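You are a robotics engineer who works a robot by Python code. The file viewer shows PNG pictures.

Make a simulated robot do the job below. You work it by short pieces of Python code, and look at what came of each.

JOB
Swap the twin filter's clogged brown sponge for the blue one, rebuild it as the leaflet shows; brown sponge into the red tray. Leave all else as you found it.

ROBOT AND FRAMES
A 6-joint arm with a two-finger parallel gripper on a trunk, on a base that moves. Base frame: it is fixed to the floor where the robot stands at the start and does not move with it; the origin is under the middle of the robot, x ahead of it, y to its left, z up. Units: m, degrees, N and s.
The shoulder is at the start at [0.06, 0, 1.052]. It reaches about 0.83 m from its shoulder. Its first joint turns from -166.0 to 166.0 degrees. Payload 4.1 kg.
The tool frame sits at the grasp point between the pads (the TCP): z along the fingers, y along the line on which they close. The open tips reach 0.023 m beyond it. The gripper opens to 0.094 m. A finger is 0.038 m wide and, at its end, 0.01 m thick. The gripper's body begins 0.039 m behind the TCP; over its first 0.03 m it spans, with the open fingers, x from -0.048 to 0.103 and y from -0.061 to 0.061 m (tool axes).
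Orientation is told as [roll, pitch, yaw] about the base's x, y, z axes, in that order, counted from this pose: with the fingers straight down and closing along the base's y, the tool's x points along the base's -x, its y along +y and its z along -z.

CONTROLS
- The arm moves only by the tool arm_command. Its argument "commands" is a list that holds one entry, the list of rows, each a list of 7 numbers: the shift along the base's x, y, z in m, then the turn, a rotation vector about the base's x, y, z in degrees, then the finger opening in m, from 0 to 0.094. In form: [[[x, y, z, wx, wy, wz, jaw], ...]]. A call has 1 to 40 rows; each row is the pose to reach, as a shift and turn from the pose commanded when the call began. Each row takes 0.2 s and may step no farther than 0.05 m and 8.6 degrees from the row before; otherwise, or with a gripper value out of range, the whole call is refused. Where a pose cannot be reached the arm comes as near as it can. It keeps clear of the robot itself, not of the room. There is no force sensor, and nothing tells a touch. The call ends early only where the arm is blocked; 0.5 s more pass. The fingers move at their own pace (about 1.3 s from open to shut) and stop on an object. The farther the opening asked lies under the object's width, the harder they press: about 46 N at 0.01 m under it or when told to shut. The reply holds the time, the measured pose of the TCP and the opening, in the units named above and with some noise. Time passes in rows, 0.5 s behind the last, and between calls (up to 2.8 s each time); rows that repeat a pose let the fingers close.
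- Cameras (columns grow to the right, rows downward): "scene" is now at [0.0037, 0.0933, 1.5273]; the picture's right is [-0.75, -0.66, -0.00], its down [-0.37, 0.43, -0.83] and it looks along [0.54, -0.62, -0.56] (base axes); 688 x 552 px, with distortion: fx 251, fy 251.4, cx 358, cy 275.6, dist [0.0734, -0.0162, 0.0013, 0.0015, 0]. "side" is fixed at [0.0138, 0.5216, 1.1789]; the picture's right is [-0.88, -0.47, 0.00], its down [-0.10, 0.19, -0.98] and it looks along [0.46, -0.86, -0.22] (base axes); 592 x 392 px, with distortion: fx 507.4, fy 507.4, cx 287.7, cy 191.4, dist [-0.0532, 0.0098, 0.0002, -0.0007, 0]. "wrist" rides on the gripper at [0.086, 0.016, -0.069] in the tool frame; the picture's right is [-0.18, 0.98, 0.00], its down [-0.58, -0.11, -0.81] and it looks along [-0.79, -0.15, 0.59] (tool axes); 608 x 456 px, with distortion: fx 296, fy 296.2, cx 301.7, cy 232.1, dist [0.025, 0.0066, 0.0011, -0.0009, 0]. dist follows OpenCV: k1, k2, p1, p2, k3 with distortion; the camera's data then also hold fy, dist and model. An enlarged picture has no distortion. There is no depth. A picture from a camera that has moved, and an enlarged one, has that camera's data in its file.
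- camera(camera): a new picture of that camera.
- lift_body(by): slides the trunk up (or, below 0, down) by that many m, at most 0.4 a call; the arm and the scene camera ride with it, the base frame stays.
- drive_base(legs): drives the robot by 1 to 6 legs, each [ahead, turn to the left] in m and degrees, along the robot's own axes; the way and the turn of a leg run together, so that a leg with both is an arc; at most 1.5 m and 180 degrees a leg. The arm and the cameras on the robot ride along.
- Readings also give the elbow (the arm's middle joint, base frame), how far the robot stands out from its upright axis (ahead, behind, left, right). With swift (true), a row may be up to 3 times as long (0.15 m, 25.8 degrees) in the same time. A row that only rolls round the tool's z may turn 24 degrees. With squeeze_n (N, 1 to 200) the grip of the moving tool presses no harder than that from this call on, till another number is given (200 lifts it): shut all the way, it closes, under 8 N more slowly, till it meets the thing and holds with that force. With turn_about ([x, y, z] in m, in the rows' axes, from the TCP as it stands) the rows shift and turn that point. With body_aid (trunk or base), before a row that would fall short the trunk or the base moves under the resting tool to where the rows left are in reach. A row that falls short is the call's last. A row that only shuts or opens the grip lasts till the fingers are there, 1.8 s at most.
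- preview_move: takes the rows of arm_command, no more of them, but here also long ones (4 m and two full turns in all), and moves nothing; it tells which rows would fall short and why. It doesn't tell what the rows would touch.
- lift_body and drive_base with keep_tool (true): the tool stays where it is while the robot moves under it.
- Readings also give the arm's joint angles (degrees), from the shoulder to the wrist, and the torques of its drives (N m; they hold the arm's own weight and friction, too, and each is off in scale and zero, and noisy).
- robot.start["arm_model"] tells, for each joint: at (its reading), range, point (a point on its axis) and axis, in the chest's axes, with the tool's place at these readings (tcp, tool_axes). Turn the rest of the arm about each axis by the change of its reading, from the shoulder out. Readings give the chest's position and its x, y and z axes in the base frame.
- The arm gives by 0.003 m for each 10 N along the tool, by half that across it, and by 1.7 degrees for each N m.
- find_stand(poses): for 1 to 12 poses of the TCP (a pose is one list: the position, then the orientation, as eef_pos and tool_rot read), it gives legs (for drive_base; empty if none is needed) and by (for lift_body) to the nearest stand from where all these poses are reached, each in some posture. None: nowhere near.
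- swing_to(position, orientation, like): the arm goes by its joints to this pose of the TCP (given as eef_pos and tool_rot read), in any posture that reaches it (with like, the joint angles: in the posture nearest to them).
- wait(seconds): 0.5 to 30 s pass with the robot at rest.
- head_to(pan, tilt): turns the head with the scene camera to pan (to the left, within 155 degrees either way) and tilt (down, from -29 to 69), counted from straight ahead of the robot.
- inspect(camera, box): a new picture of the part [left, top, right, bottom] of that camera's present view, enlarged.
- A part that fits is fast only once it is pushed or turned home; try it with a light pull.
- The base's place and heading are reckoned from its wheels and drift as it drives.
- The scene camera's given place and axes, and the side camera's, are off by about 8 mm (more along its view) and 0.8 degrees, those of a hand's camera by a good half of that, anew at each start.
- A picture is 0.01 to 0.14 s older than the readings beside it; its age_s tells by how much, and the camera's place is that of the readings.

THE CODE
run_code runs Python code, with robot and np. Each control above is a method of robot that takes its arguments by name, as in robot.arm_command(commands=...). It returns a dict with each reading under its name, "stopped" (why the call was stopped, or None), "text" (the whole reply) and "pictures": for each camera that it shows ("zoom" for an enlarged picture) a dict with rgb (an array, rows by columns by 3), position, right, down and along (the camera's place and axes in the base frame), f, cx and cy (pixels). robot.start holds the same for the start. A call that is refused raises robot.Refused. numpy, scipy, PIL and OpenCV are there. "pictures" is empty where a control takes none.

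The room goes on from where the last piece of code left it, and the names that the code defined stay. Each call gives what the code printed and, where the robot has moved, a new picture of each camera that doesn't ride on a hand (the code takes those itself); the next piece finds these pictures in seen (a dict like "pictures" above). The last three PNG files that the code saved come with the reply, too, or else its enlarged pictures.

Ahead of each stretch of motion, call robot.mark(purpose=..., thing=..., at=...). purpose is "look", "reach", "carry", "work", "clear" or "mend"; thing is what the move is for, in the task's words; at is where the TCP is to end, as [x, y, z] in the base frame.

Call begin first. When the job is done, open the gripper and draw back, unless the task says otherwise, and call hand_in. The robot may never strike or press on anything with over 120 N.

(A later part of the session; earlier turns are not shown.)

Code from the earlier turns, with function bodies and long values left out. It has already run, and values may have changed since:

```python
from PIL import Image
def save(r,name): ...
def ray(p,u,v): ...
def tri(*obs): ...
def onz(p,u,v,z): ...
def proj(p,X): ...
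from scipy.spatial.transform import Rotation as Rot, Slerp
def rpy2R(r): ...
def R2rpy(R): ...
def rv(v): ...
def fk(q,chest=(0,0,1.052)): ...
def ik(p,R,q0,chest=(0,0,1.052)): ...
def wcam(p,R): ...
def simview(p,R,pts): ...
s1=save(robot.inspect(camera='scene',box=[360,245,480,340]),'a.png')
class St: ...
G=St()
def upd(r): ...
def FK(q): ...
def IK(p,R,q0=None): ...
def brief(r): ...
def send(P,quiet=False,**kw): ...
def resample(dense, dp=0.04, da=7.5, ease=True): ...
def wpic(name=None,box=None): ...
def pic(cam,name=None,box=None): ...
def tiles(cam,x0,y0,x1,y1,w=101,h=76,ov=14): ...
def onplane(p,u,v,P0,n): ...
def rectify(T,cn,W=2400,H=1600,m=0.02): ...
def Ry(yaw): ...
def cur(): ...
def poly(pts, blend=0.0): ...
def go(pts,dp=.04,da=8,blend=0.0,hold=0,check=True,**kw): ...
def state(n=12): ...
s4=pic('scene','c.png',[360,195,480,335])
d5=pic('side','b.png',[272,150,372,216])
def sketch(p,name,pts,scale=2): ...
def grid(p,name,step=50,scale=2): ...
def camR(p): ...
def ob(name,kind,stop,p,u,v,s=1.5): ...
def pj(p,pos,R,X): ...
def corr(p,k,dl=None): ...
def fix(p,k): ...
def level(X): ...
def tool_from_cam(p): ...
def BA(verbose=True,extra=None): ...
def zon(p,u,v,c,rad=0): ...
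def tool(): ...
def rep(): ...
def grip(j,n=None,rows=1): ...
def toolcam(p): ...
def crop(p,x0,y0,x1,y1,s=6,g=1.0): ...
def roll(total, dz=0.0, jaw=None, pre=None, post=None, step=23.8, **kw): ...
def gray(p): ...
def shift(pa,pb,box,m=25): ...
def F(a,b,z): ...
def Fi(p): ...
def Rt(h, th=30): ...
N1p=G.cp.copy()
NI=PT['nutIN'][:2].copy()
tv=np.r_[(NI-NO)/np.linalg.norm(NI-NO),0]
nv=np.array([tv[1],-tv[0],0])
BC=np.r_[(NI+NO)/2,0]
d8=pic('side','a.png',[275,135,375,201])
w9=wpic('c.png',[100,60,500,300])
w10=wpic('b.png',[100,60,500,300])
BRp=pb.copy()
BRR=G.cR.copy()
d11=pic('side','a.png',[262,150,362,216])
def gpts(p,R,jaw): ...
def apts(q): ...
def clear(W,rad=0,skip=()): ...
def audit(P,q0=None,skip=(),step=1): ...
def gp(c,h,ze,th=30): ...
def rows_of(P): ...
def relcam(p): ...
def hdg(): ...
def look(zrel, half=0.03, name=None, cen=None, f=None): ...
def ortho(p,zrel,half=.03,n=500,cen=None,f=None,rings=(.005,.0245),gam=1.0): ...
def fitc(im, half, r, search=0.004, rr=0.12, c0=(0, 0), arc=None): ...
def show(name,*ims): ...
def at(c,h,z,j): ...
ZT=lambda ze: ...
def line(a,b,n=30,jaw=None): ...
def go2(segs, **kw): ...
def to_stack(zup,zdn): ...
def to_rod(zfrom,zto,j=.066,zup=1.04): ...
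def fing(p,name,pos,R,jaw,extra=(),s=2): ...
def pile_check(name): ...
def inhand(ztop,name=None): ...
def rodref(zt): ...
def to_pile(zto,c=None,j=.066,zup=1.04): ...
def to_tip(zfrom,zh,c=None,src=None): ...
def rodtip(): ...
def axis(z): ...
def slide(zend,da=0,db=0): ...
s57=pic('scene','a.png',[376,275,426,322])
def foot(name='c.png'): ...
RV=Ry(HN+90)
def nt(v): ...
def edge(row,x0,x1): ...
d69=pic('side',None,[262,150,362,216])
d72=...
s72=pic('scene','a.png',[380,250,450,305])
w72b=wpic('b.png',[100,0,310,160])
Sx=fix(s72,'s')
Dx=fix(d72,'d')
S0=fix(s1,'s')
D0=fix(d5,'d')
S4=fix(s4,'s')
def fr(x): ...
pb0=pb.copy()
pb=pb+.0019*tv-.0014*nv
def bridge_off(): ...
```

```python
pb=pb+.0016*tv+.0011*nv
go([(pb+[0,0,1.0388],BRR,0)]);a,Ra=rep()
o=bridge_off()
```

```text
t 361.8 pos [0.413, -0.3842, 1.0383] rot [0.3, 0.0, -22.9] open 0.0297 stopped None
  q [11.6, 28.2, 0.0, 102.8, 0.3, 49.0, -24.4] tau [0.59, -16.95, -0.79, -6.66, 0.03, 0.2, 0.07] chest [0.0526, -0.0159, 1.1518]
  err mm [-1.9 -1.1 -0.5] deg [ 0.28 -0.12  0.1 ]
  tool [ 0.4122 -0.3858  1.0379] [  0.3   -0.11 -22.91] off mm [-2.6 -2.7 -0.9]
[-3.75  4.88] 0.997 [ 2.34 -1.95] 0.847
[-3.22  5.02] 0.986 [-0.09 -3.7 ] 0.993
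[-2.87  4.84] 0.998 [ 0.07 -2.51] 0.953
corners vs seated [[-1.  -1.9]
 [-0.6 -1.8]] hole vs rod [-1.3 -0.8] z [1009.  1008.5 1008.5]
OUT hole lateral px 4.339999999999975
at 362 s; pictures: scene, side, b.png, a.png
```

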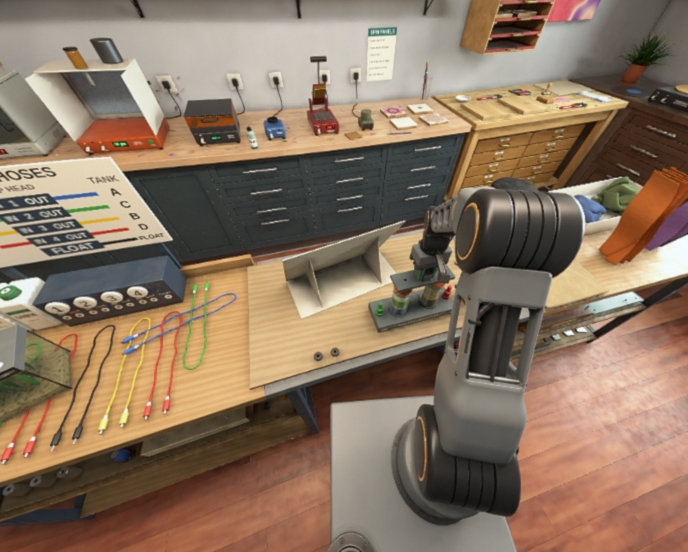

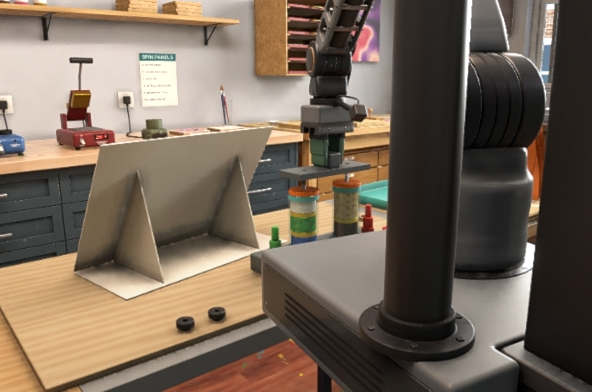

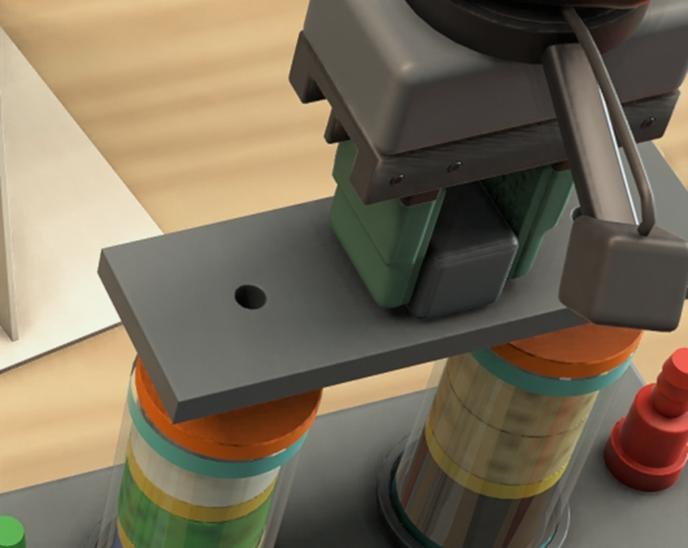

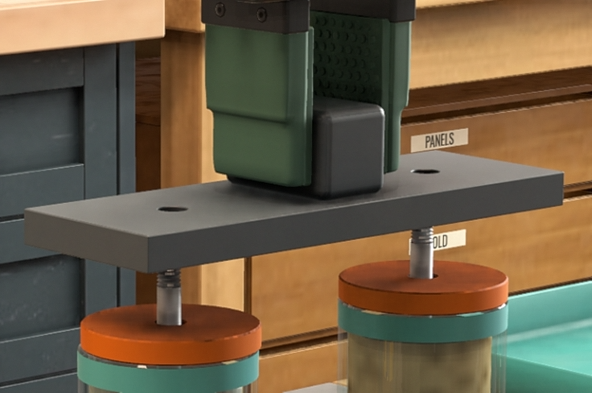

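```python
pb=pb+.0011*tv+.0008*nv
go([(pb+[0,0,1.0382],BRR,0),(pb+[0,0,1.0325],BRR,0)],dp=.002);a,Ra=rep()
o=bridge_off();w73=wpic('c.png',[100,60,500,300])
```

```text
t 363.2 pos [0.4148, -0.384, 1.0317] rot [0.0, 0.2, -23.1] open 0.0297 stopped None
  q [11.2, 29.1, 0.0, 102.8, -0.1, 48.4, -23.4] tau [-1.24, -16.47, -1.08, -7.34, 0.5, -0.4, 0.08] chest [0.0522, -0.016, 1.1518]
  err mm [-1.2 -1.6 -0.8] deg [ 0.08  0.18 -0.1 ]
  tool [ 0.4139 -0.3832  1.0326] [  0.     0.18 -23.12] off mm [-2.2 -0.8  0.1]
[-14.61  15.93] 0.995 [-6.11 17.83] 0.772
[-15.71  15.07] 0.984 [-9.03 16.9 ] 0.998
[-15.34  15.27] 0.975 [-8.   17.04] 0.995
corners vs seated [[ 0.6 -0.1]
 [ 1.   0.3]] hole vs rod [0.3 1.1] z [1002.4 1002.  1002.1]
OUT hole lateral px -2.089999999999975
at 363 s; pictures: scene, side, b.png, a.png, c.png
```

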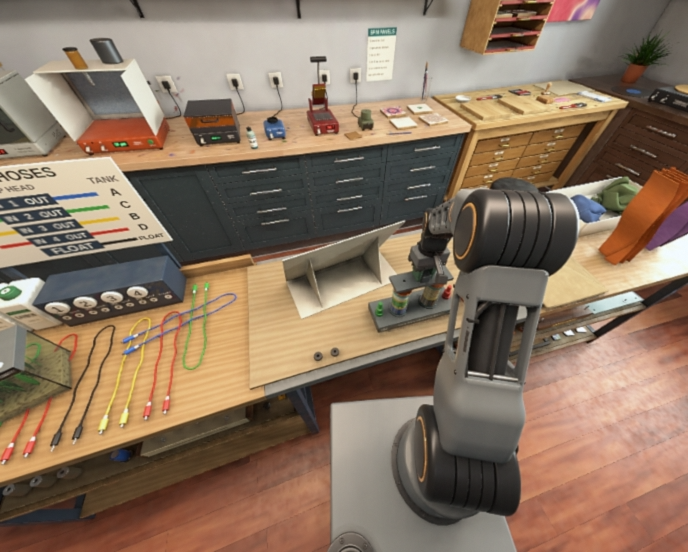

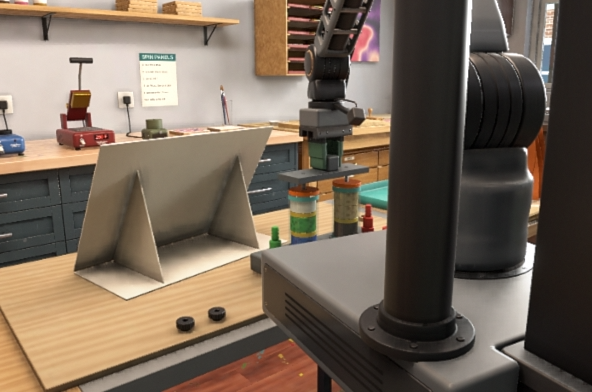

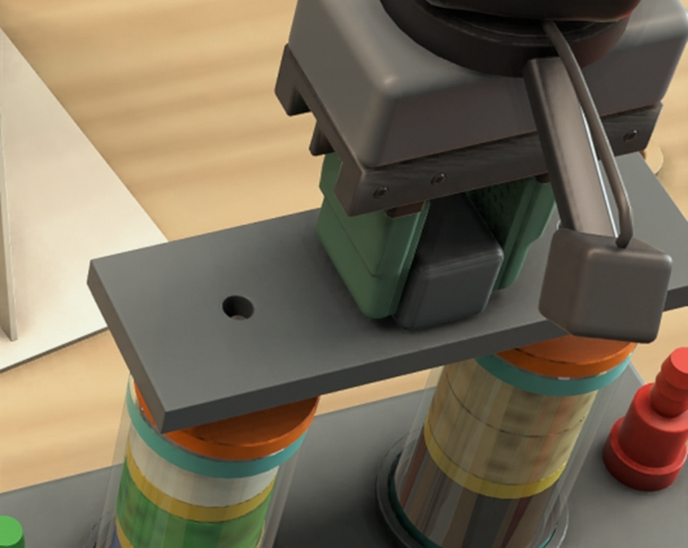

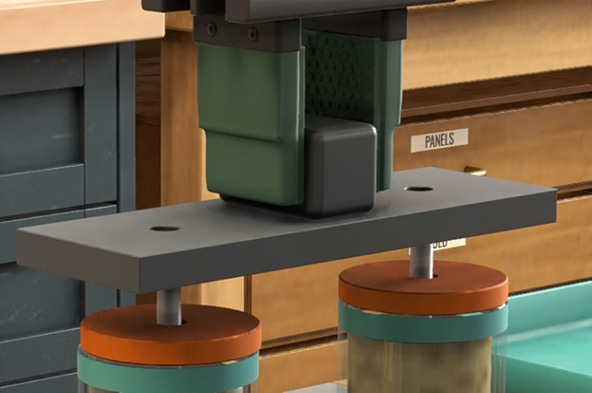

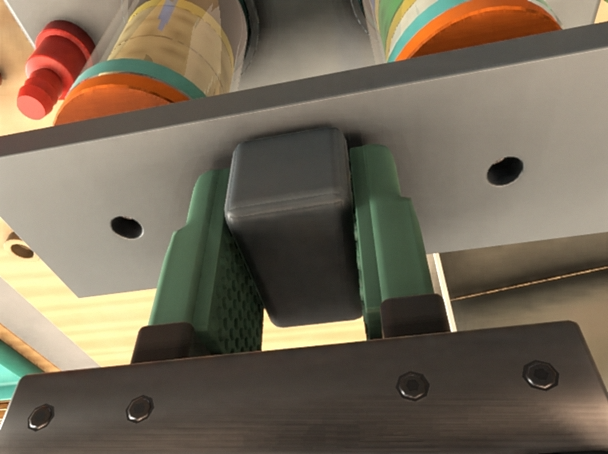

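```python
robot.mark(purpose='carry',thing='bridge',at=list(BRp+[0,0,1.013]))
pb=pb-.0012*tv-.0007*nv
go([(pb+[0,0,1.026],BRR,0),(pb+[0,0,1.0128],BRR,0)],dp=.005);rep()
d74=pic('side',None,[275,135,375,201]);print('bridge vs before',shift(d8,d74,(120,305,175,360),m=15),shift(d8,d74,(520,232,570,285),m=15))
robot.mark(purpose='clear',thing='bridge',at=[BC[0],BC[1],1.06])
grip(.046)
N1q=np.r_[N1p[:2],0]
robot.mark(purpose='reach',thing='IN-side nut',at=list(N1q+[0,0,.838]))
go2([([(pb+[0,0,1.06],BRR,.046),(F(-.04,.12,1.06),Ry(25),.044),(N1q+[0,0,.93],RV,.044),(N1q+[0,0,.868],RV,.044)],.035,.02)]);a,Ra=rep()
zt=(a[2]+G.p[2])/2;w=look(.8265-zt,.02,cen=np.zeros(3),f=nv);i,o=ortho(w,.8265-zt,.02,cen=np.zeros(3),f=nv,rings=(.005,.0125),gam=.6);cN,s=fitc(i,.02,.005,search=.006);print(cN,s,fitc(i,.02,.0125,search=.006,rr=.05));show('b.png',o)
d75=pic('side',None,[275,135,375,201]);Image.fromarray(np.hstack([d8['rgb'][150:],d75['rgb'][150:]])).save('a.png')
```

```text
t 364.6 pos [0.4154, -0.3837, 1.0205] rot [-1.6, -0.1, -23.1] open 0.0303 stopped None
  q [10.7, 30.1, 0.0, 103.7, -1.9, 45.6, -21.8] tau [2.91, -8.18, -1.13, -2.99, -0.01, -0.36, 0.11] chest [0.0501, -0.0148, 1.1527]
  err mm [ 0.5 -0.4  7.7] deg [-1.51  0.53 -0.1 ]
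  tool [ 0.4139 -0.3815  1.0218] [ -1.61  -0.13 -22.93] off mm [-1.   1.7  9. ]
bridge vs before (array([-4.3 , -3.04]), 0.98) (array([-10.36,  14.09]), 0.237)
t 365.4 pos [0.413, -0.3837, 1.012] rot [-0.1, 0.0, -23.1] open 0.0464 stopped None
  q [11.3, 31.0, 0.0, 103.7, -0.1, 45.2, -23.6] tau [1.32, -15.46, -1.3, -5.92, 0.18, 0.22, 0.0] chest [0.0522, -0.0159, 1.1504]
  err mm [-1.9 -0.4 -0.8] deg [-0.09  0.04 -0.1 ]
t 369.1 pos [0.4642, -0.07, 0.8653] rot [-0.1, 0.2, 67.1] open 0.0442 stopped None
  q [-32.4, 42.6, 0.0, 121.8, -0.7, 15.6, -69.4] tau [1.04, -15.43, -0.88, -2.85, 0.13, 0.05, 0.03] chest [0.0523, -0.0162, 1.1506]
  err mm [ 2.   0.4 -2.7] deg [-0.22 -0.01  0.1 ]
  tool [ 0.4646 -0.0701  0.865 ] [-0.05  0.25 67.09] off mm [ 2.4  0.3 -3. ]
[-1.99 -2.64  4.92] 11.6 (array([-1.99, -2.61, 12.49]), 9.5)
at 369 s; pictures: scene, side, b.png, a.png
```

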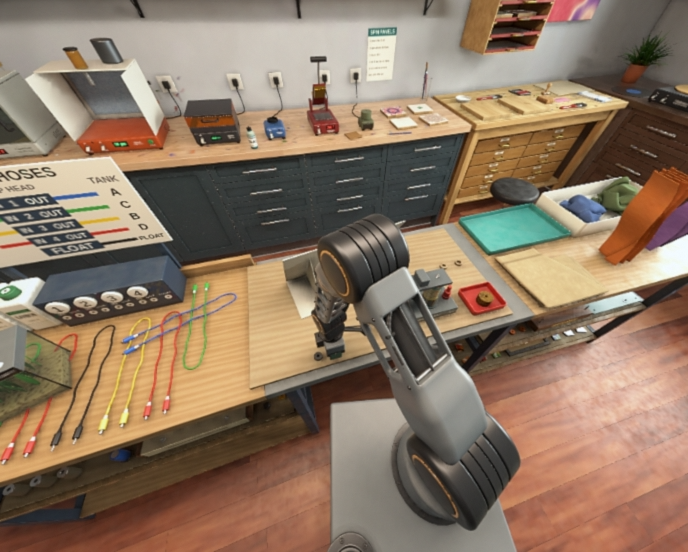

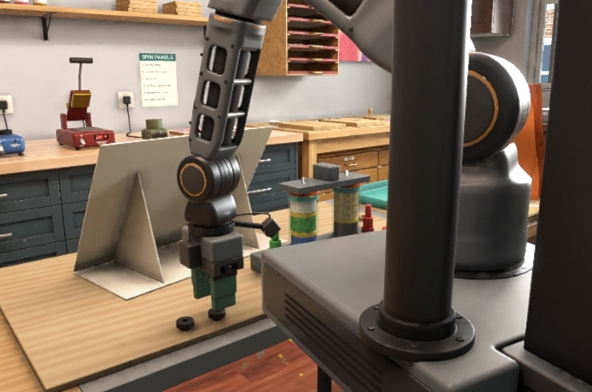

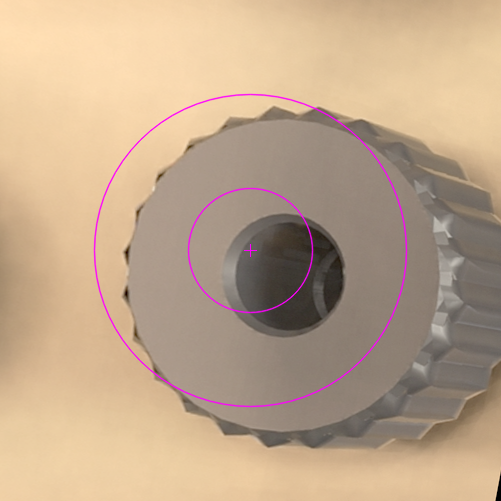

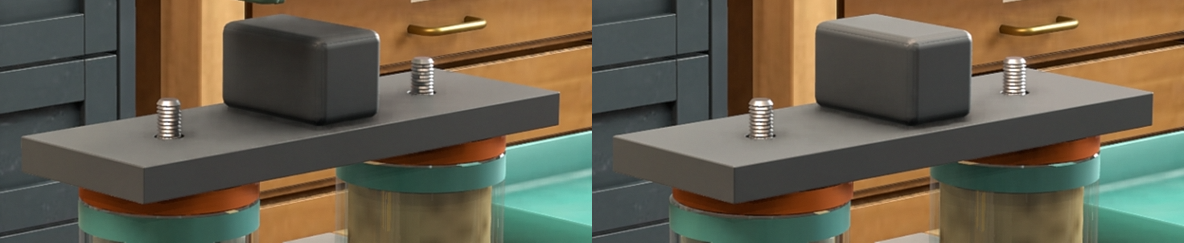

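```python
print('bridge vs before',shift(d8,d75,(120,305,175,360),m=15),shift(d8,d75,(520,232,570,285),m=15))
N1r=N1q-.0014*nv-.0022*tv
go([(N1r+[0,0,.839],RV,.042)],dp=.012);grip(0,25);assert .025<G.o<.029;a,Ra=rep()
def nut_in_hand():
    # the nut's top centre from the TCP, its height found from its known size
    zr=-.0115
    for it in range(2):
        w=look(zr,.018,cen=np.zeros(3),f=nv);i,o=ortho(w,zr,.018,cen=np.zeros(3),f=nv,rings=(.005,.0125),gam=.55)
        c,s=fitc(i,.018,.0125,search=.004,rr=.05);h=relcam(w)['position'][2]-zr
        zr=zr-h*(12.49/c[2]-1)
    c2,s2=fitc(i,.018,.005,search=.004);print('nut rim',c,s,'hole',c2,s2,'zrel',round(zr,4));return c,zr,o
robot.mark(purpose='carry',thing='IN-side nut',at=[*NI,1.015])
pn=F(.0005,.0003,0);RS=Ry(125)
go2([([(N1r+[0,0,.91],Ry(72),0),(F(-.04,.15,1.05),Ry(100),0),(F(0,.02,1.052),RS,0),(pn+[0,0,1.048],RS,0),(pn+[0,0,1.036],RS,0)],.035,.016),([(pn+[0,0,1.0265],RS,0)],.005,0)]);a,Ra=rep()
cn,zr,o1=nut_in_hand()
d76=pic('side','a.png',[255,140,355,206]);w76=wpic('c.png',[215,70,385,200]);show('b.png',o1)
```

```text
bridge vs before (array([-1.79, -0.33]), 0.991) (array([1.65, 0.03]), 0.978)
t 370.2 pos [0.4621, -0.0723, 0.8391] rot [0.0, 0.2, 67.1] open 0.0418 stopped None
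  q [-32.1, 47.3, 0.0, 120.3, -0.9, 12.4, -69.5] tau [0.93, -15.09, -0.84, -2.82, 0.04, 0.07, 0.05] chest [0.0524, -0.0161, 1.1505]
  err mm [ 2.  -0.4  0.1] deg [-0.18  0.08  0.1 ]
t 371.5 pos [0.4621, -0.0724, 0.8389] rot [0.0, 0.2, 67.1] open 0.0268 stopped None
  q [-32.1, 47.3, 0.0, 120.3, -1.0, 12.4, -69.4] tau [0.42, -15.12, -1.04, -2.81, 0.03, 0.16, 0.09] chest [0.0524, -0.0161, 1.1505]
  err mm [ 2.  -0.5 -0.1] deg [-0.18  0.08  0.1 ]
  tool [ 0.4603 -0.0738  0.8371] [ 0.03  0.24 67.15] off mm [ 0.2 -1.9 -1.9]
t 375.0 pos [0.4368, -0.3312, 1.0268] rot [0.3, -0.1, 124.8] open 0.0268 stopped None
  q [4.4, 26.8, 0.0, 107.9, -0.3, 45.6, -164.3] tau [1.09, -14.71, -1.07, -6.06, 0.18, 0.07, -0.03] chest [0.0523, -0.0162, 1.1505]
  err mm [-0.7 -0.6  0.3] deg [-0.09  0.3  -0.2 ]
  tool [ 0.4367 -0.3317  1.0262] [  0.2   -0.21 124.78] off mm [-0.8 -1.1 -0.3]
nut rim [ 0.14 -0.1  12.49] 8.2 hole [ 0.57 -0.53  4.32] 11.3 zrel -0.0115
at 375 s; pictures: scene, side, a.png, c.png, b.png
```

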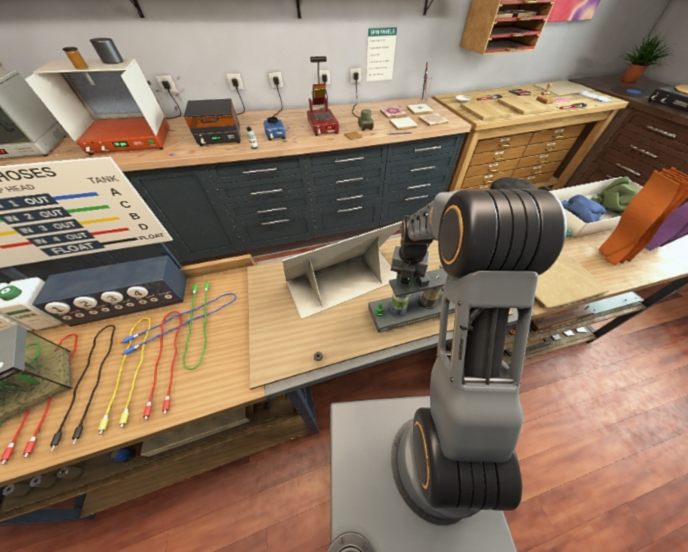

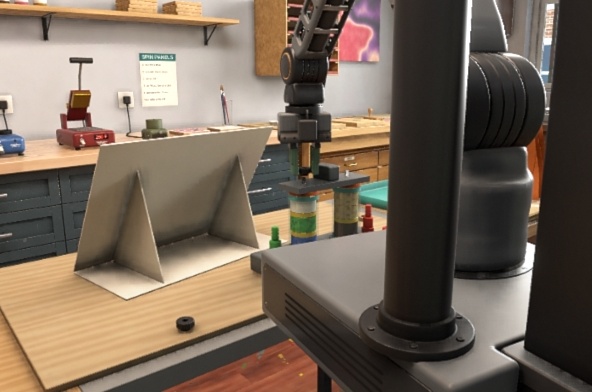

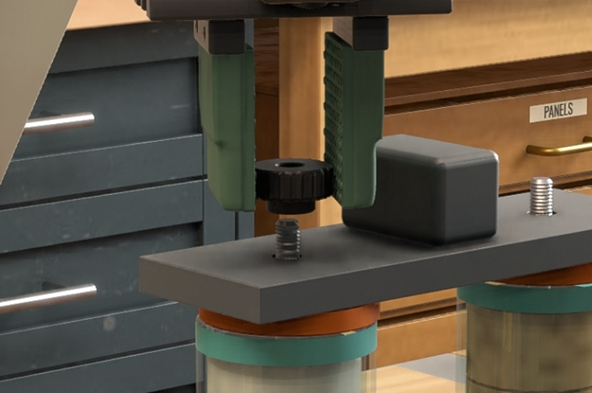

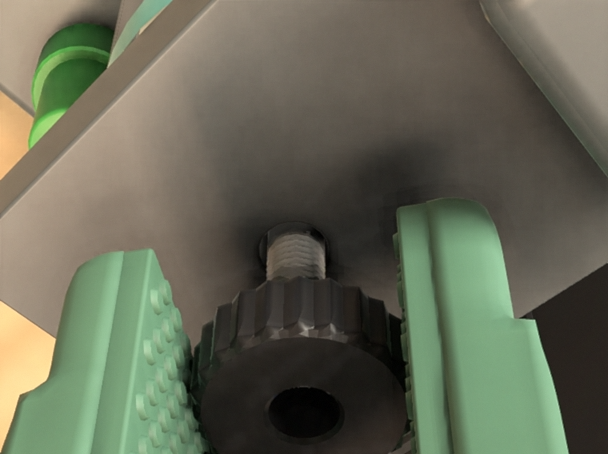

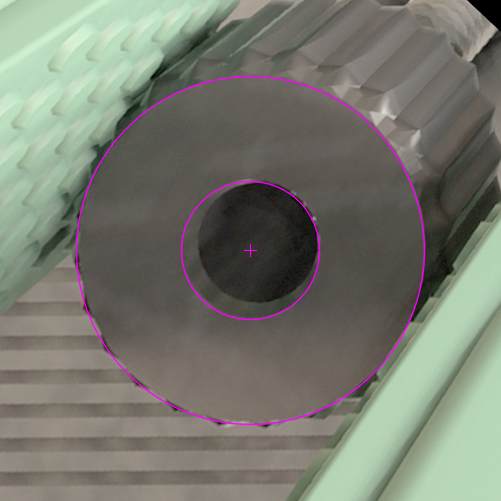

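```python
Z=fix(d76,'d');ztn=zon(Z,291.5,163,NI);zth=zon(fix(d69,'d'),246,199,NI,.004);print('nut top',ztn,'thread start',zth)
Image.fromarray(crop(d69,225,150,270,240,8)).save('c.png')
zrel=zr-(ztn-zth)
w=look(zrel,.012,cen=np.zeros(3),f=nv);i,o=ortho(w,zrel,.012,cen=np.zeros(3),f=nv,rings=(.004,),gam=.6);show('b.png',o)
print(fitc(i,.012,.004,rr=.03,arc=(250,400)))
s76=pic('scene','a.png',[384,268,424,300])
```

```text
nut top 1.0143 thread start 0.9838
(array([0.66, 0.8 , 4.04]), 11.7)
at 375 s; pictures: c.png, b.png, a.png
```

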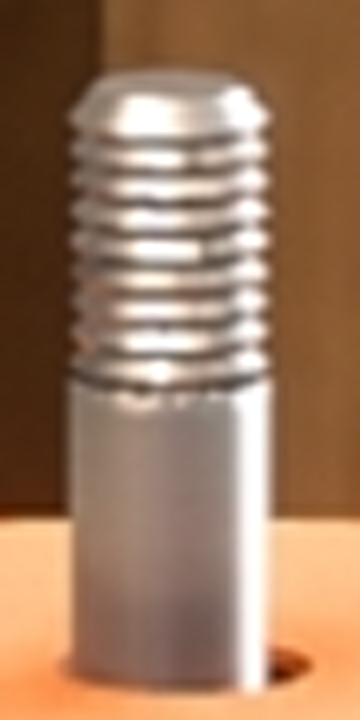

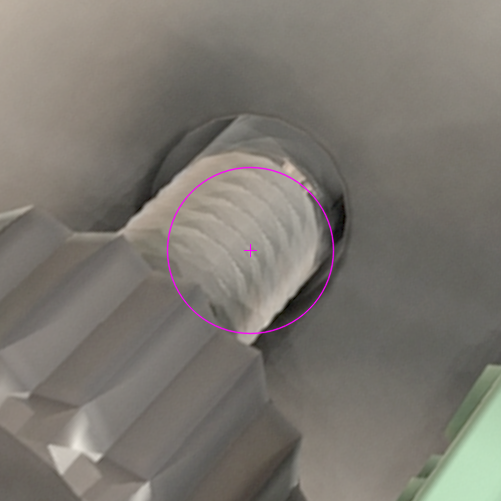

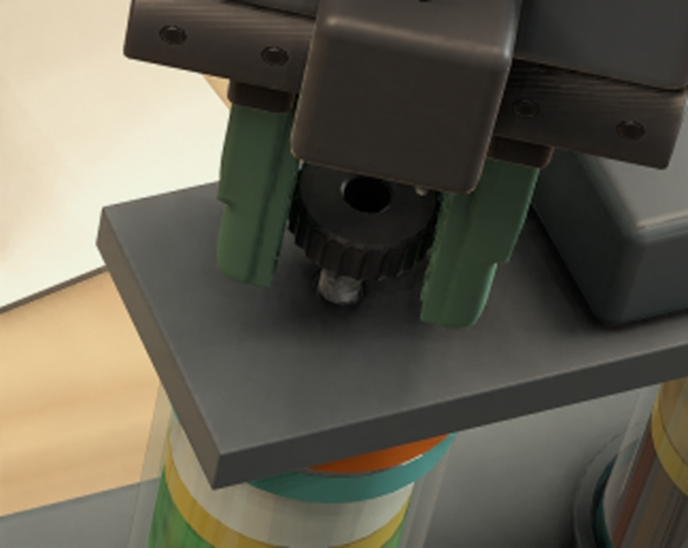

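```python
pn=pn+.0006*nv+.001*tv
go([(pn+[0,0,1.0255],RS,0),(pn+[0,0,1.020],RS,0)],dp=.002)
def nutz(name=None,ref=None):
    d=pic('side',name,[255,140,355,206]);s,c=shift(d76,d,(272,157,312,171),m=60);return ztn-s[1]*.000325,c,s[0]
z,c,sx=nutz('c.png');print('nut top',z,c,sx)
if z<1.0095:
    go([(pn+[0,0,1.0145],RS,0)],dp=.002);print(nutz('a.png'));w77=wpic('b.png',[215,100,385,230])
```

```text
t 376.0 pos [0.4376, -0.3307, 1.0231] rot [0.3, 0.0, 124.8] open 0.0268 stopped None
  q [4.1, 27.2, 0.0, 107.9, -0.3, 45.0, -164.0] tau [0.63, -11.15, -0.86, -4.14, 0.01, -0.2, 0.11] chest [0.0519, -0.0159, 1.1507]
  err mm [-0.8 -0.8  3.1] deg [-0.17  0.25 -0.2 ]
nut top 1.01102075 0.934 -6.04
at 376 s; pictures: scene, side, c.png
```

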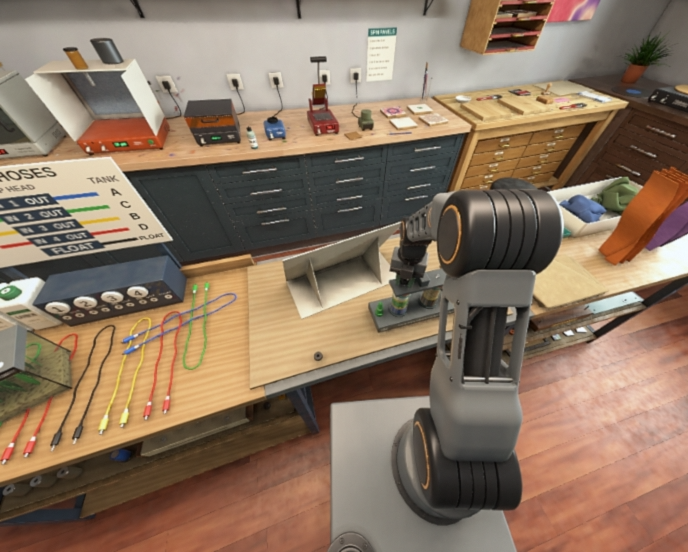

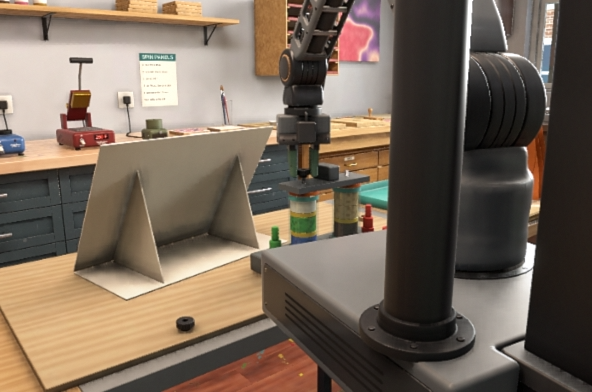

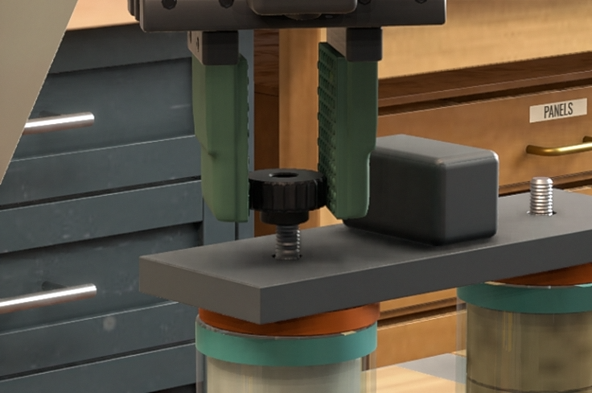

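```python
cn,zr,o1=nut_in_hand();z,c,sx=nutz()
def rod_under(z,zr):
    zrel=zr-(z-zth);w=look(zrel,.012,cen=np.zeros(3),f=nv);i,o=ortho(w,zrel,.012,cen=np.zeros(3),f=nv,rings=(.004,),gam=.6)
    c,s=fitc(i,.012,.004,rr=.02,arc=(250,400));print('rod',c,s,'bridge hole',fitc(i,.012,.005,rr=.06,arc=(220,400)));return c,o
c,o=rod_under(z,zr);show('b.png',o1,o)
Image.fromarray(crop(pic('side',None,[255,140,355,206]),240,155,340,270,6,.5)).save('a.png')
```

```text
nut rim [ 0.18 -0.14 12.49] 8.6 hole [ 0.64 -0.6   4.3 ] 11.4 zrel -0.0114
rod [-0.37 -1.14  4.02] 12.6 bridge hole (array([-0.44, -0.51,  4.58]), 8.6)
at 376 s; pictures: b.png, a.png
```

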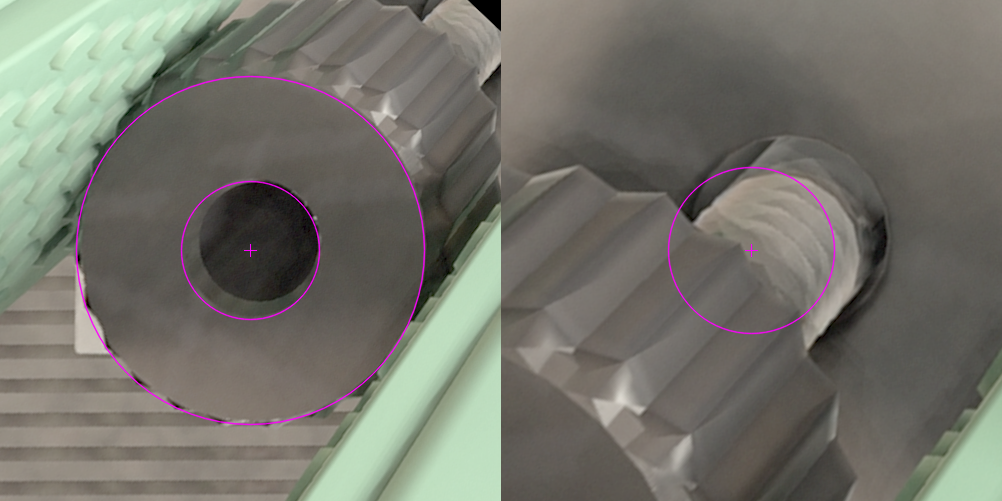

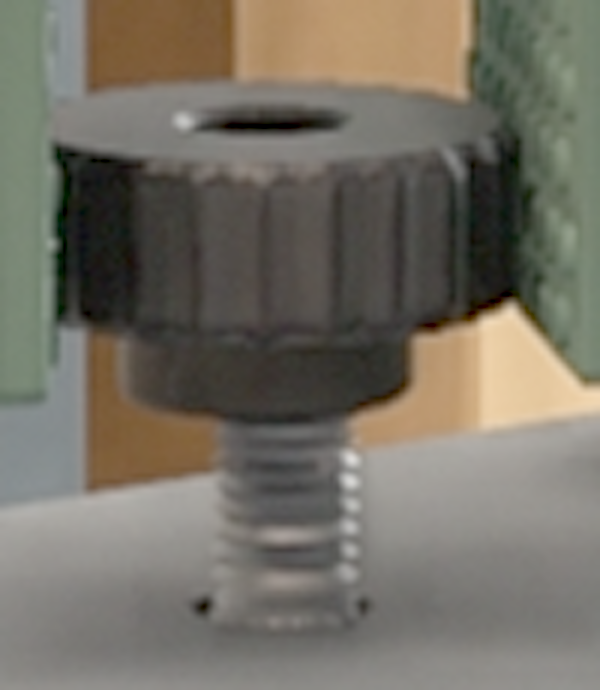

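```python
pn2=pn-.0008*nv-.0014*tv
send([(pn+[0,0,1.0215],RS,0)]+[(pn+(pn2-pn)*k/5+[0,0,1.0215],RS,0) for k in range(1,6)])
pn=pn2;z,c,sx=nutz('a.png');print('nut top',z,c,sx);c,o=rod_under(z,zr);show('b.png',o)
```

```text
t 377.5 pos [0.4369, -0.3309, 1.0213] rot [0.3, 0.0, 124.8] open 0.0268 stopped None
  q [4.4, 27.3, 0.0, 108.1, -0.2, 44.6, -164.3] tau [1.56, -14.56, -1.14, -4.81, 0.09, 0.58, 0.03] chest [0.0526, -0.0163, 1.1505]
  err mm [-0.2  0.  -0.2] deg [-0.17  0.25 -0.2 ]
nut top 1.009204 0.931 -2.47
rod [0.2  0.42 3.94] 11.1 bridge hole (array([-0.27,  0.98,  4.61]), 8.5)
at 377 s; pictures: scene, side, a.png, b.png
```

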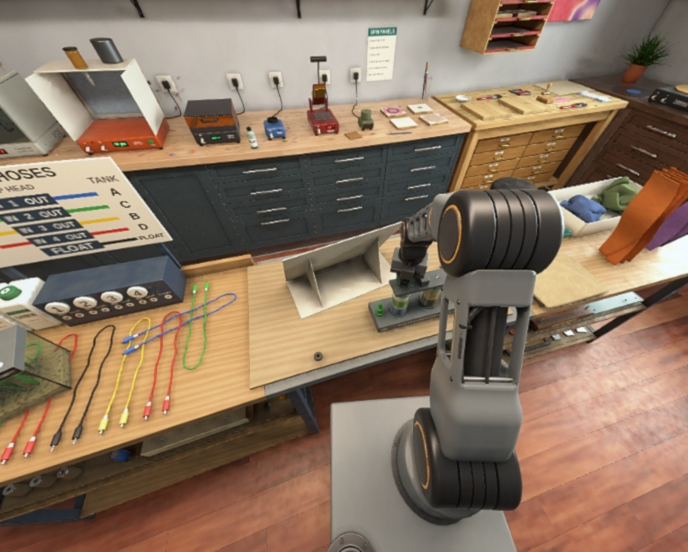

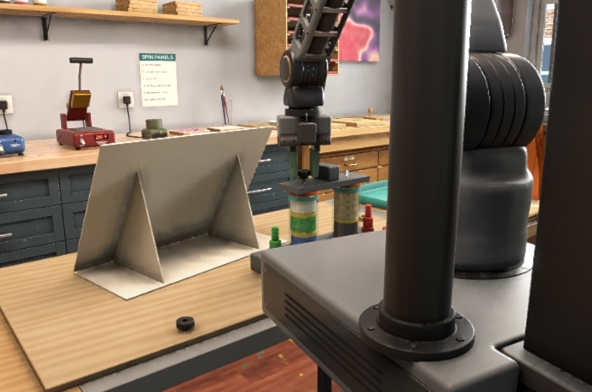

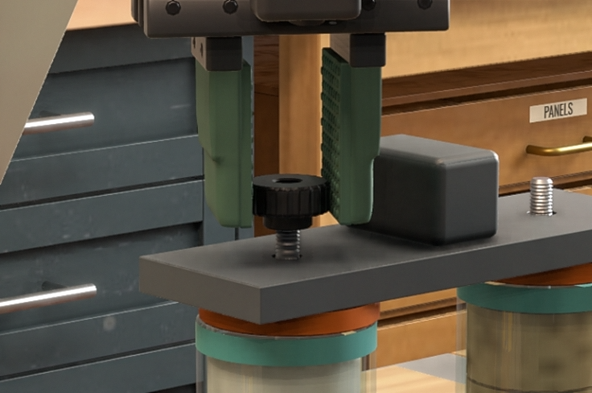

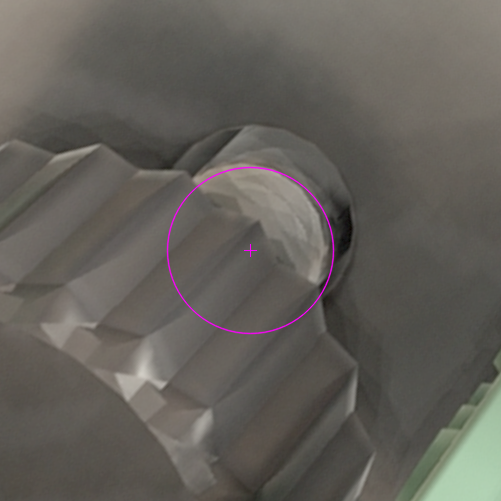

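```python
pn=pn+.0004*tv+.0001*nv
go([(pn+[0,0,1.0142],RS,0)],dp=.003);print(nutz('c.png'))
robot.mark(purpose='work',thing='IN-side nut',at=[*NI,1.010])
roll(-329,dz=-.0012,jaw=0)
print(nutz('a.png'));w78=wpic('b.png',[215,100,385,230])
```

```text
t 378.7 pos [0.4379, -0.332, 1.0165] rot [0.2, 0.1, 124.6] open 0.0267 stopped None
  q [4.3, 27.9, 0.0, 108.1, -0.3, 43.9, -164.2] tau [1.46, -12.94, -0.81, -3.42, -0.01, 0.55, -0.04] chest [0.0523, -0.0162, 1.1506]
  err mm [ 0.5 -1.4  2.3] deg [-0.2   0.11 -0.4 ]
(np.float64(1.0042834999999999), 0.943, np.float64(-3.27))
t 382.0 pos [0.4374, -0.3315, 1.0142] rot [0.2, 0.2, 155.9] open 0.0265 stopped None
  q [4.3, 28.1, 0.0, 108.1, -0.2, 43.7, 164.5] tau [0.59, -12.9, -0.91, -3.03, -0.09, 0.5, 0.11] chest [0.0525, -0.0161, 1.1506]
(np.float64(1.0088139999999999), 0.51, np.float64(-51.91))
at 382 s; pictures: scene, side, c.png, a.png, b.png
```

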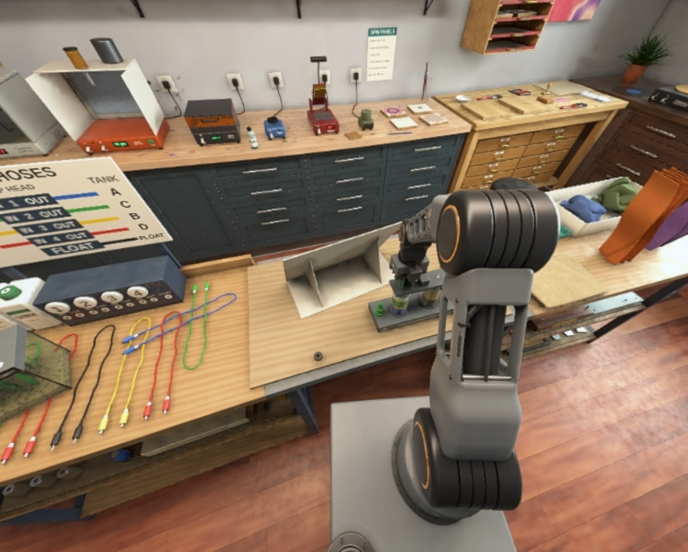

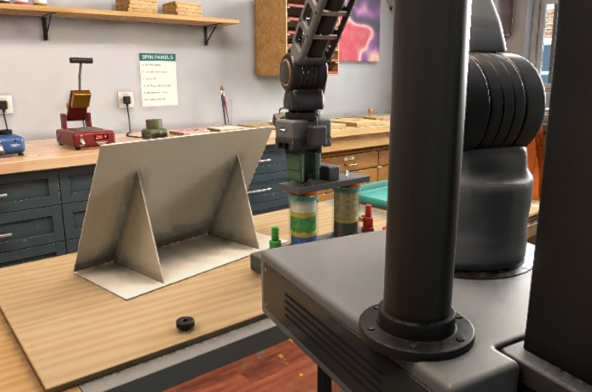

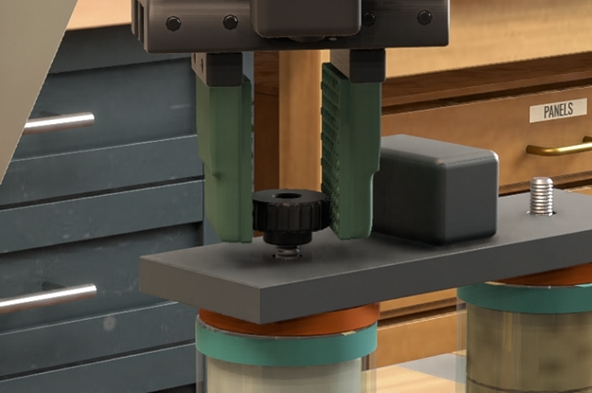

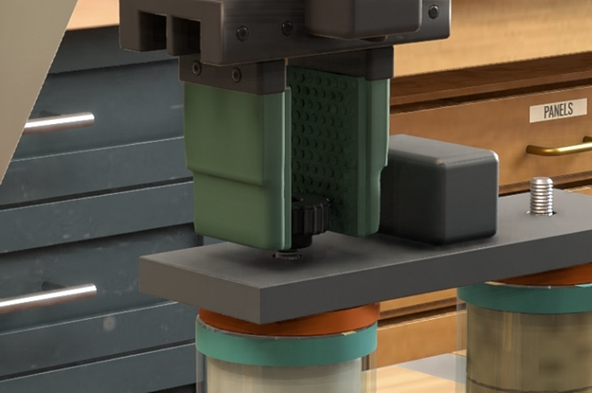

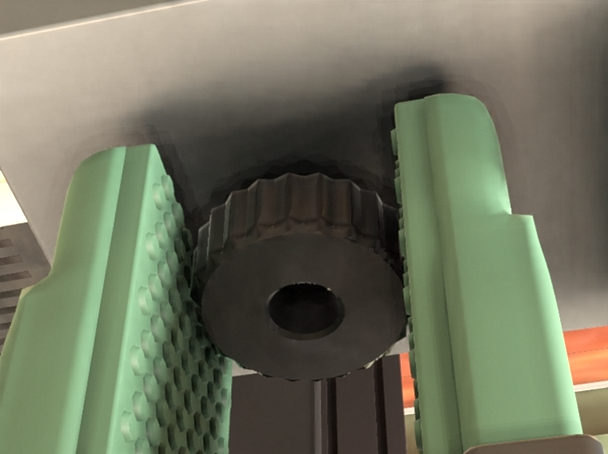

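```python
def gapIN(name=None):
    d=pic('side',name,[272,150,372,216]);s,c=shift(d5,d,(166,143,206,158),m=25);return round(-s[1]*.325,2),c
gaps=[]
for k in range(3):
    roll(329,dz=.0014 if k==0 else 0,jaw=.036,pre=.036,post=0)
    g=gapIN();gaps.append(g);print('gap',g)
    if g[0]<1.3 or (k and gaps[-2][0]-g[0]<.7): break
    roll(-329,dz=-.00115,jaw=0)
else:
    roll(329,dz=0,jaw=.036,pre=.036,post=0)
print('gap',gapIN('a.png'),G.cp);w79=wpic('b.png',[215,100,385,230])
```

```text
t 387.1 pos [0.4379, -0.3295, 1.0146] rot [0.2, 0.1, 124.9] open 0.0264 stopped None
  q [4.2, 28.1, 0.0, 108.3, -0.4, 43.7, -164.3] tau [0.43, -16.08, -0.95, -6.55, 0.14, 0.13, 0.04] chest [0.0524, -0.0163, 1.1505]
gap (np.float64(4.01), 0.79)
t 390.3 pos [0.4372, -0.3317, 1.0131] rot [0.1, 0.0, 155.9] open 0.0264 stopped None
  q [4.5, 28.3, 0.0, 108.3, 0.0, 43.5, 164.3] tau [2.52, -15.97, -1.19, -5.63, -0.3, 0.13, 0.16] chest [0.0525, -0.016, 1.1506]
t 395.4 pos [0.4391, -0.3318, 1.0127] rot [0.3, 0.2, 124.9] open 0.0264 stopped None
  q [4.3, 28.2, 0.0, 108.2, -0.4, 43.6, -164.3] tau [2.2, -14.58, -0.86, -5.78, -0.39, 0.21, 0.13] chest [0.0525, -0.0161, 1.1505]
gap (np.float64(2.83), 0.788)
t 398.6 pos [0.4366, -0.331, 1.0129] rot [0.2, 0.1, 155.8] open 0.0264 stopped None
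  q [4.4, 28.3, 0.0, 108.3, -0.2, 43.2, 164.5] tau [2.23, -15.24, -1.11, -5.57, -0.18, 0.17, 0.02] chest [0.0526, -0.0159, 1.1506]
t 403.4 pos [0.4375, -0.3311, 1.0131] rot [0.2, -0.2, 124.9] open 0.0264 stopped None
  q [4.4, 28.4, 0.0, 108.0, -0.2, 43.9, -164.5] tau [1.87, -15.5, -0.78, -5.68, -0.32, 0.05, 0.05] chest [0.0525, -0.016, 1.1505]
gap (np.float64(1.7), 0.805)
t 406.6 pos [0.4381, -0.3312, 1.012] rot [0.1, 0.0, 155.7] open 0.0264 stopped None
  q [4.3, 28.3, 0.0, 108.3, -0.2, 43.3, 164.7] tau [0.8, -14.59, -1.33, -4.61, 0.09, 0.53, 0.09] chest [0.0526, -0.0164, 1.1506]
t 412.1 pos [0.4378, -0.3308, 1.0125] rot [0.2, -0.2, 125.2] open 0.0264 stopped None
  q [4.3, 28.4, 0.0, 108.1, -0.2, 43.7, -164.7] tau [0.44, -13.61, -1.28, -5.16, 0.16, 0.14, 0.0] chest [0.0522, -0.0161, 1.1506]
gap (np.float64(0.6), 0.793) [ 0.43737867 -0.3305945   1.01095   ]
at 412 s; pictures: scene, side, a.png, b.png
```

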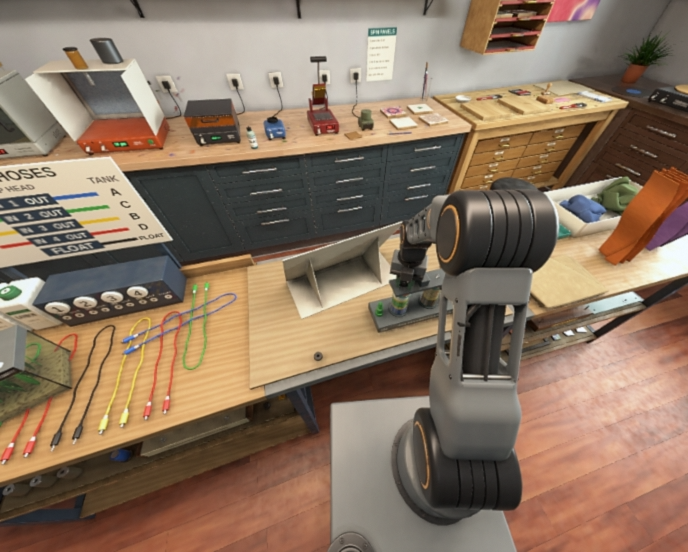

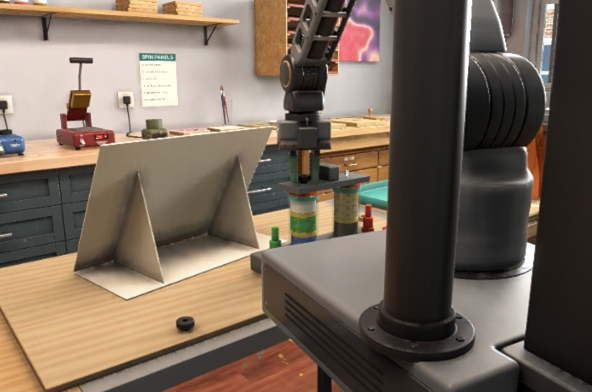

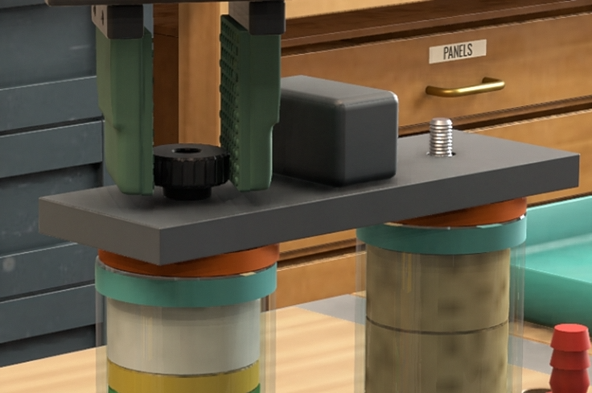

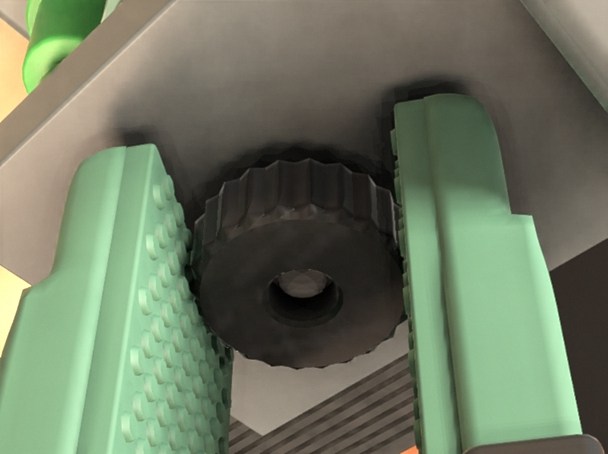

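```python
def tighten(first,maxmore=120):
    roll(-first,dz=-.0001,jaw=0);tot=first;wprev=wpic(None,[215,100,385,230])
    while tot<first+maxmore and abs(G.r['joint torques'][6])<.3:
        roll(-20,jaw=0);tot+=20
        w=wpic('b.png',[215,100,385,230]);s,c=shift(wprev,w,(250,165,350,205),m=14);wprev=w
        lag=Rot.from_matrix(G.R@G.cR.T).as_rotvec(degrees=True)[2];print(tot,'tau7',G.r['joint torques'][6],'slip px',s,c,'lag',round(lag,2),'open',G.o)
        if abs(s[0])>3 or c<.6: break
    return tot
tot=tighten(100);pic('side','a.png',[272,150,372,216])
```

```text
t 413.5 pos [0.4386, -0.3311, 1.0121] rot [0.2, -0.1, 25.0] open 0.0264 stopped None
  q [4.5, 28.4, 0.0, 108.1, 0.4, 43.5, -65.1] tau [1.92, -13.53, -0.74, -4.27, -0.18, 0.56, 0.09] chest [0.0526, -0.0161, 1.1505]
t 414.1 pos [0.4386, -0.3312, 1.0121] rot [0.0, -0.2, 5.2] open 0.0264 stopped None
  q [4.5, 28.4, 0.0, 108.2, 0.3, 43.3, -45.3] tau [1.94, -13.1, -0.89, -4.18, -0.14, 0.56, 0.15] chest [0.0526, -0.0161, 1.1505]
120 tau7 0.15 slip px [ 0.06 -0.1 ] 0.705 lag 0.2 open 0.0264
t 414.8 pos [0.4385, -0.3314, 1.012] rot [0.0, -0.4, -14.9] open 0.0264 stopped None
  q [4.4, 28.4, 0.0, 108.2, 0.2, 43.2, -25.0] tau [0.98, -13.2, -0.81, -4.54, 0.22, 0.04, 0.32] chest [0.0521, -0.016, 1.1506]
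140 tau7 0.32 slip px [0.04 0.07] 0.718 lag 0.1 open 0.0264
at 415 s; pictures: scene, side, b.png, a.png
```

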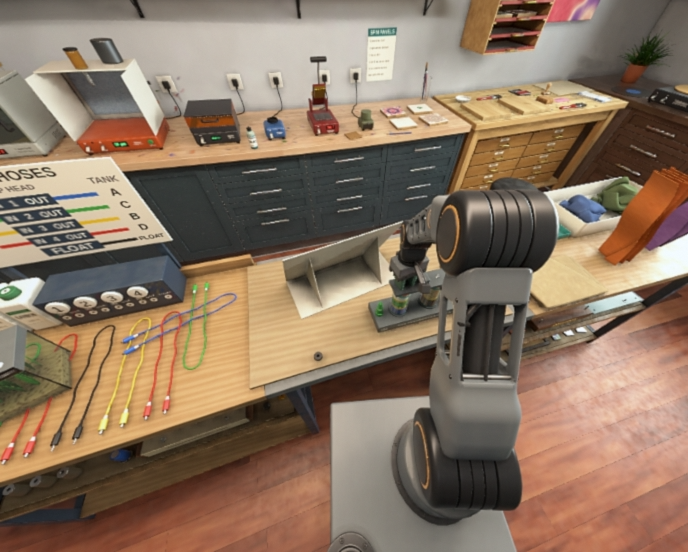

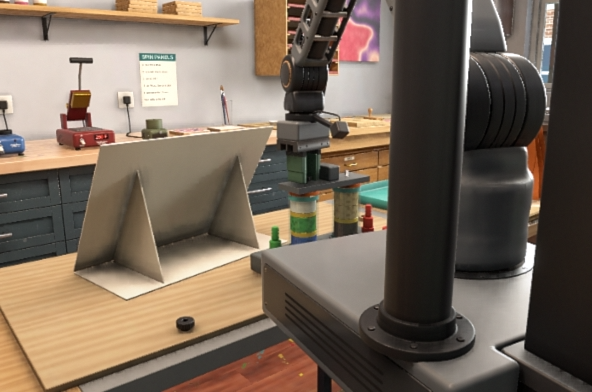

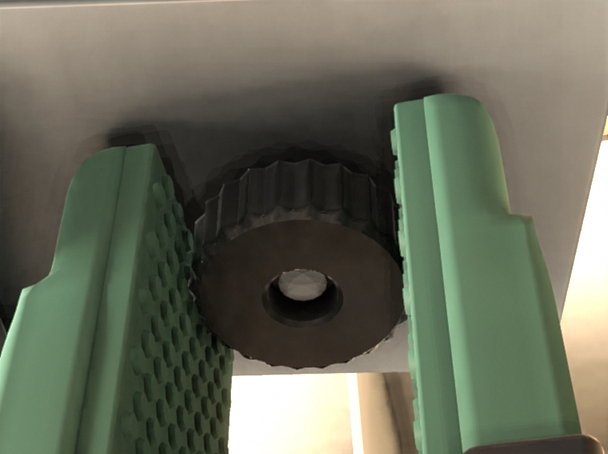

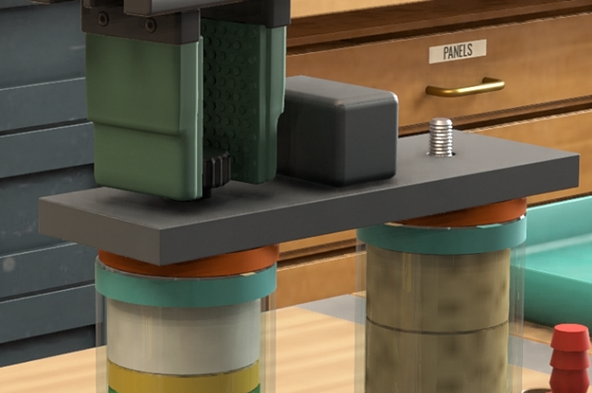

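```python
wp=wpic(None,[215,100,385,230])
roll(-10,jaw=0);w=wpic('b.png',[215,100,385,230]);print(shift(wp,w,(250,165,350,205),m=22),G.o)
dp0=pic('side',None,[272,150,372,216]);p0=G.cp.copy()
send([(p0+[0,0,.002],G.cR,0),(p0+[0,0,.004],G.cR,0)])
dp1=pic('side','a.png',[272,150,372,216]);print('gripper moved px',shift(dp0,dp1,(90,20,200,120)),'filter',shift(d5,dp1,(520,140,590,200)),shift(d5,dp1,(25,185,90,245)))
```

```text
t 415.3 pos [0.4384, -0.3314, 1.0119] rot [-0.1, -0.4, -24.2] open 0.0264 stopped None
  q [4.4, 28.4, 0.0, 108.3, 0.2, 43.1, -15.6] tau [0.75, -12.31, -1.12, -4.47, 0.31, 0.51, 0.38] chest [0.0522, -0.0161, 1.1505]
(array([-1.61,  0.86]), 0.804) 0.0264
t 416.2 pos [0.4384, -0.3314, 1.0119] rot [0.1, -0.3, -24.5] open 0.0264 stopped None
  q [4.5, 28.2, 0.0, 108.4, 0.2, 43.2, -15.4] tau [1.76, -17.81, -0.8, -5.8, -0.16, 0.65, 0.41] chest [0.0517, -0.0162, 1.1516]
  err mm [ 1.  -0.8 -3. ] deg [-0.03 -0.31  0.5 ]
gripper moved px (array([-0.54, -0.29]), 0.972) filter (array([ 2.  , -0.17]), 0.989) (array([-0.47, -0.13]), 0.961)
at 416 s; pictures: scene, side, b.png, a.png
```

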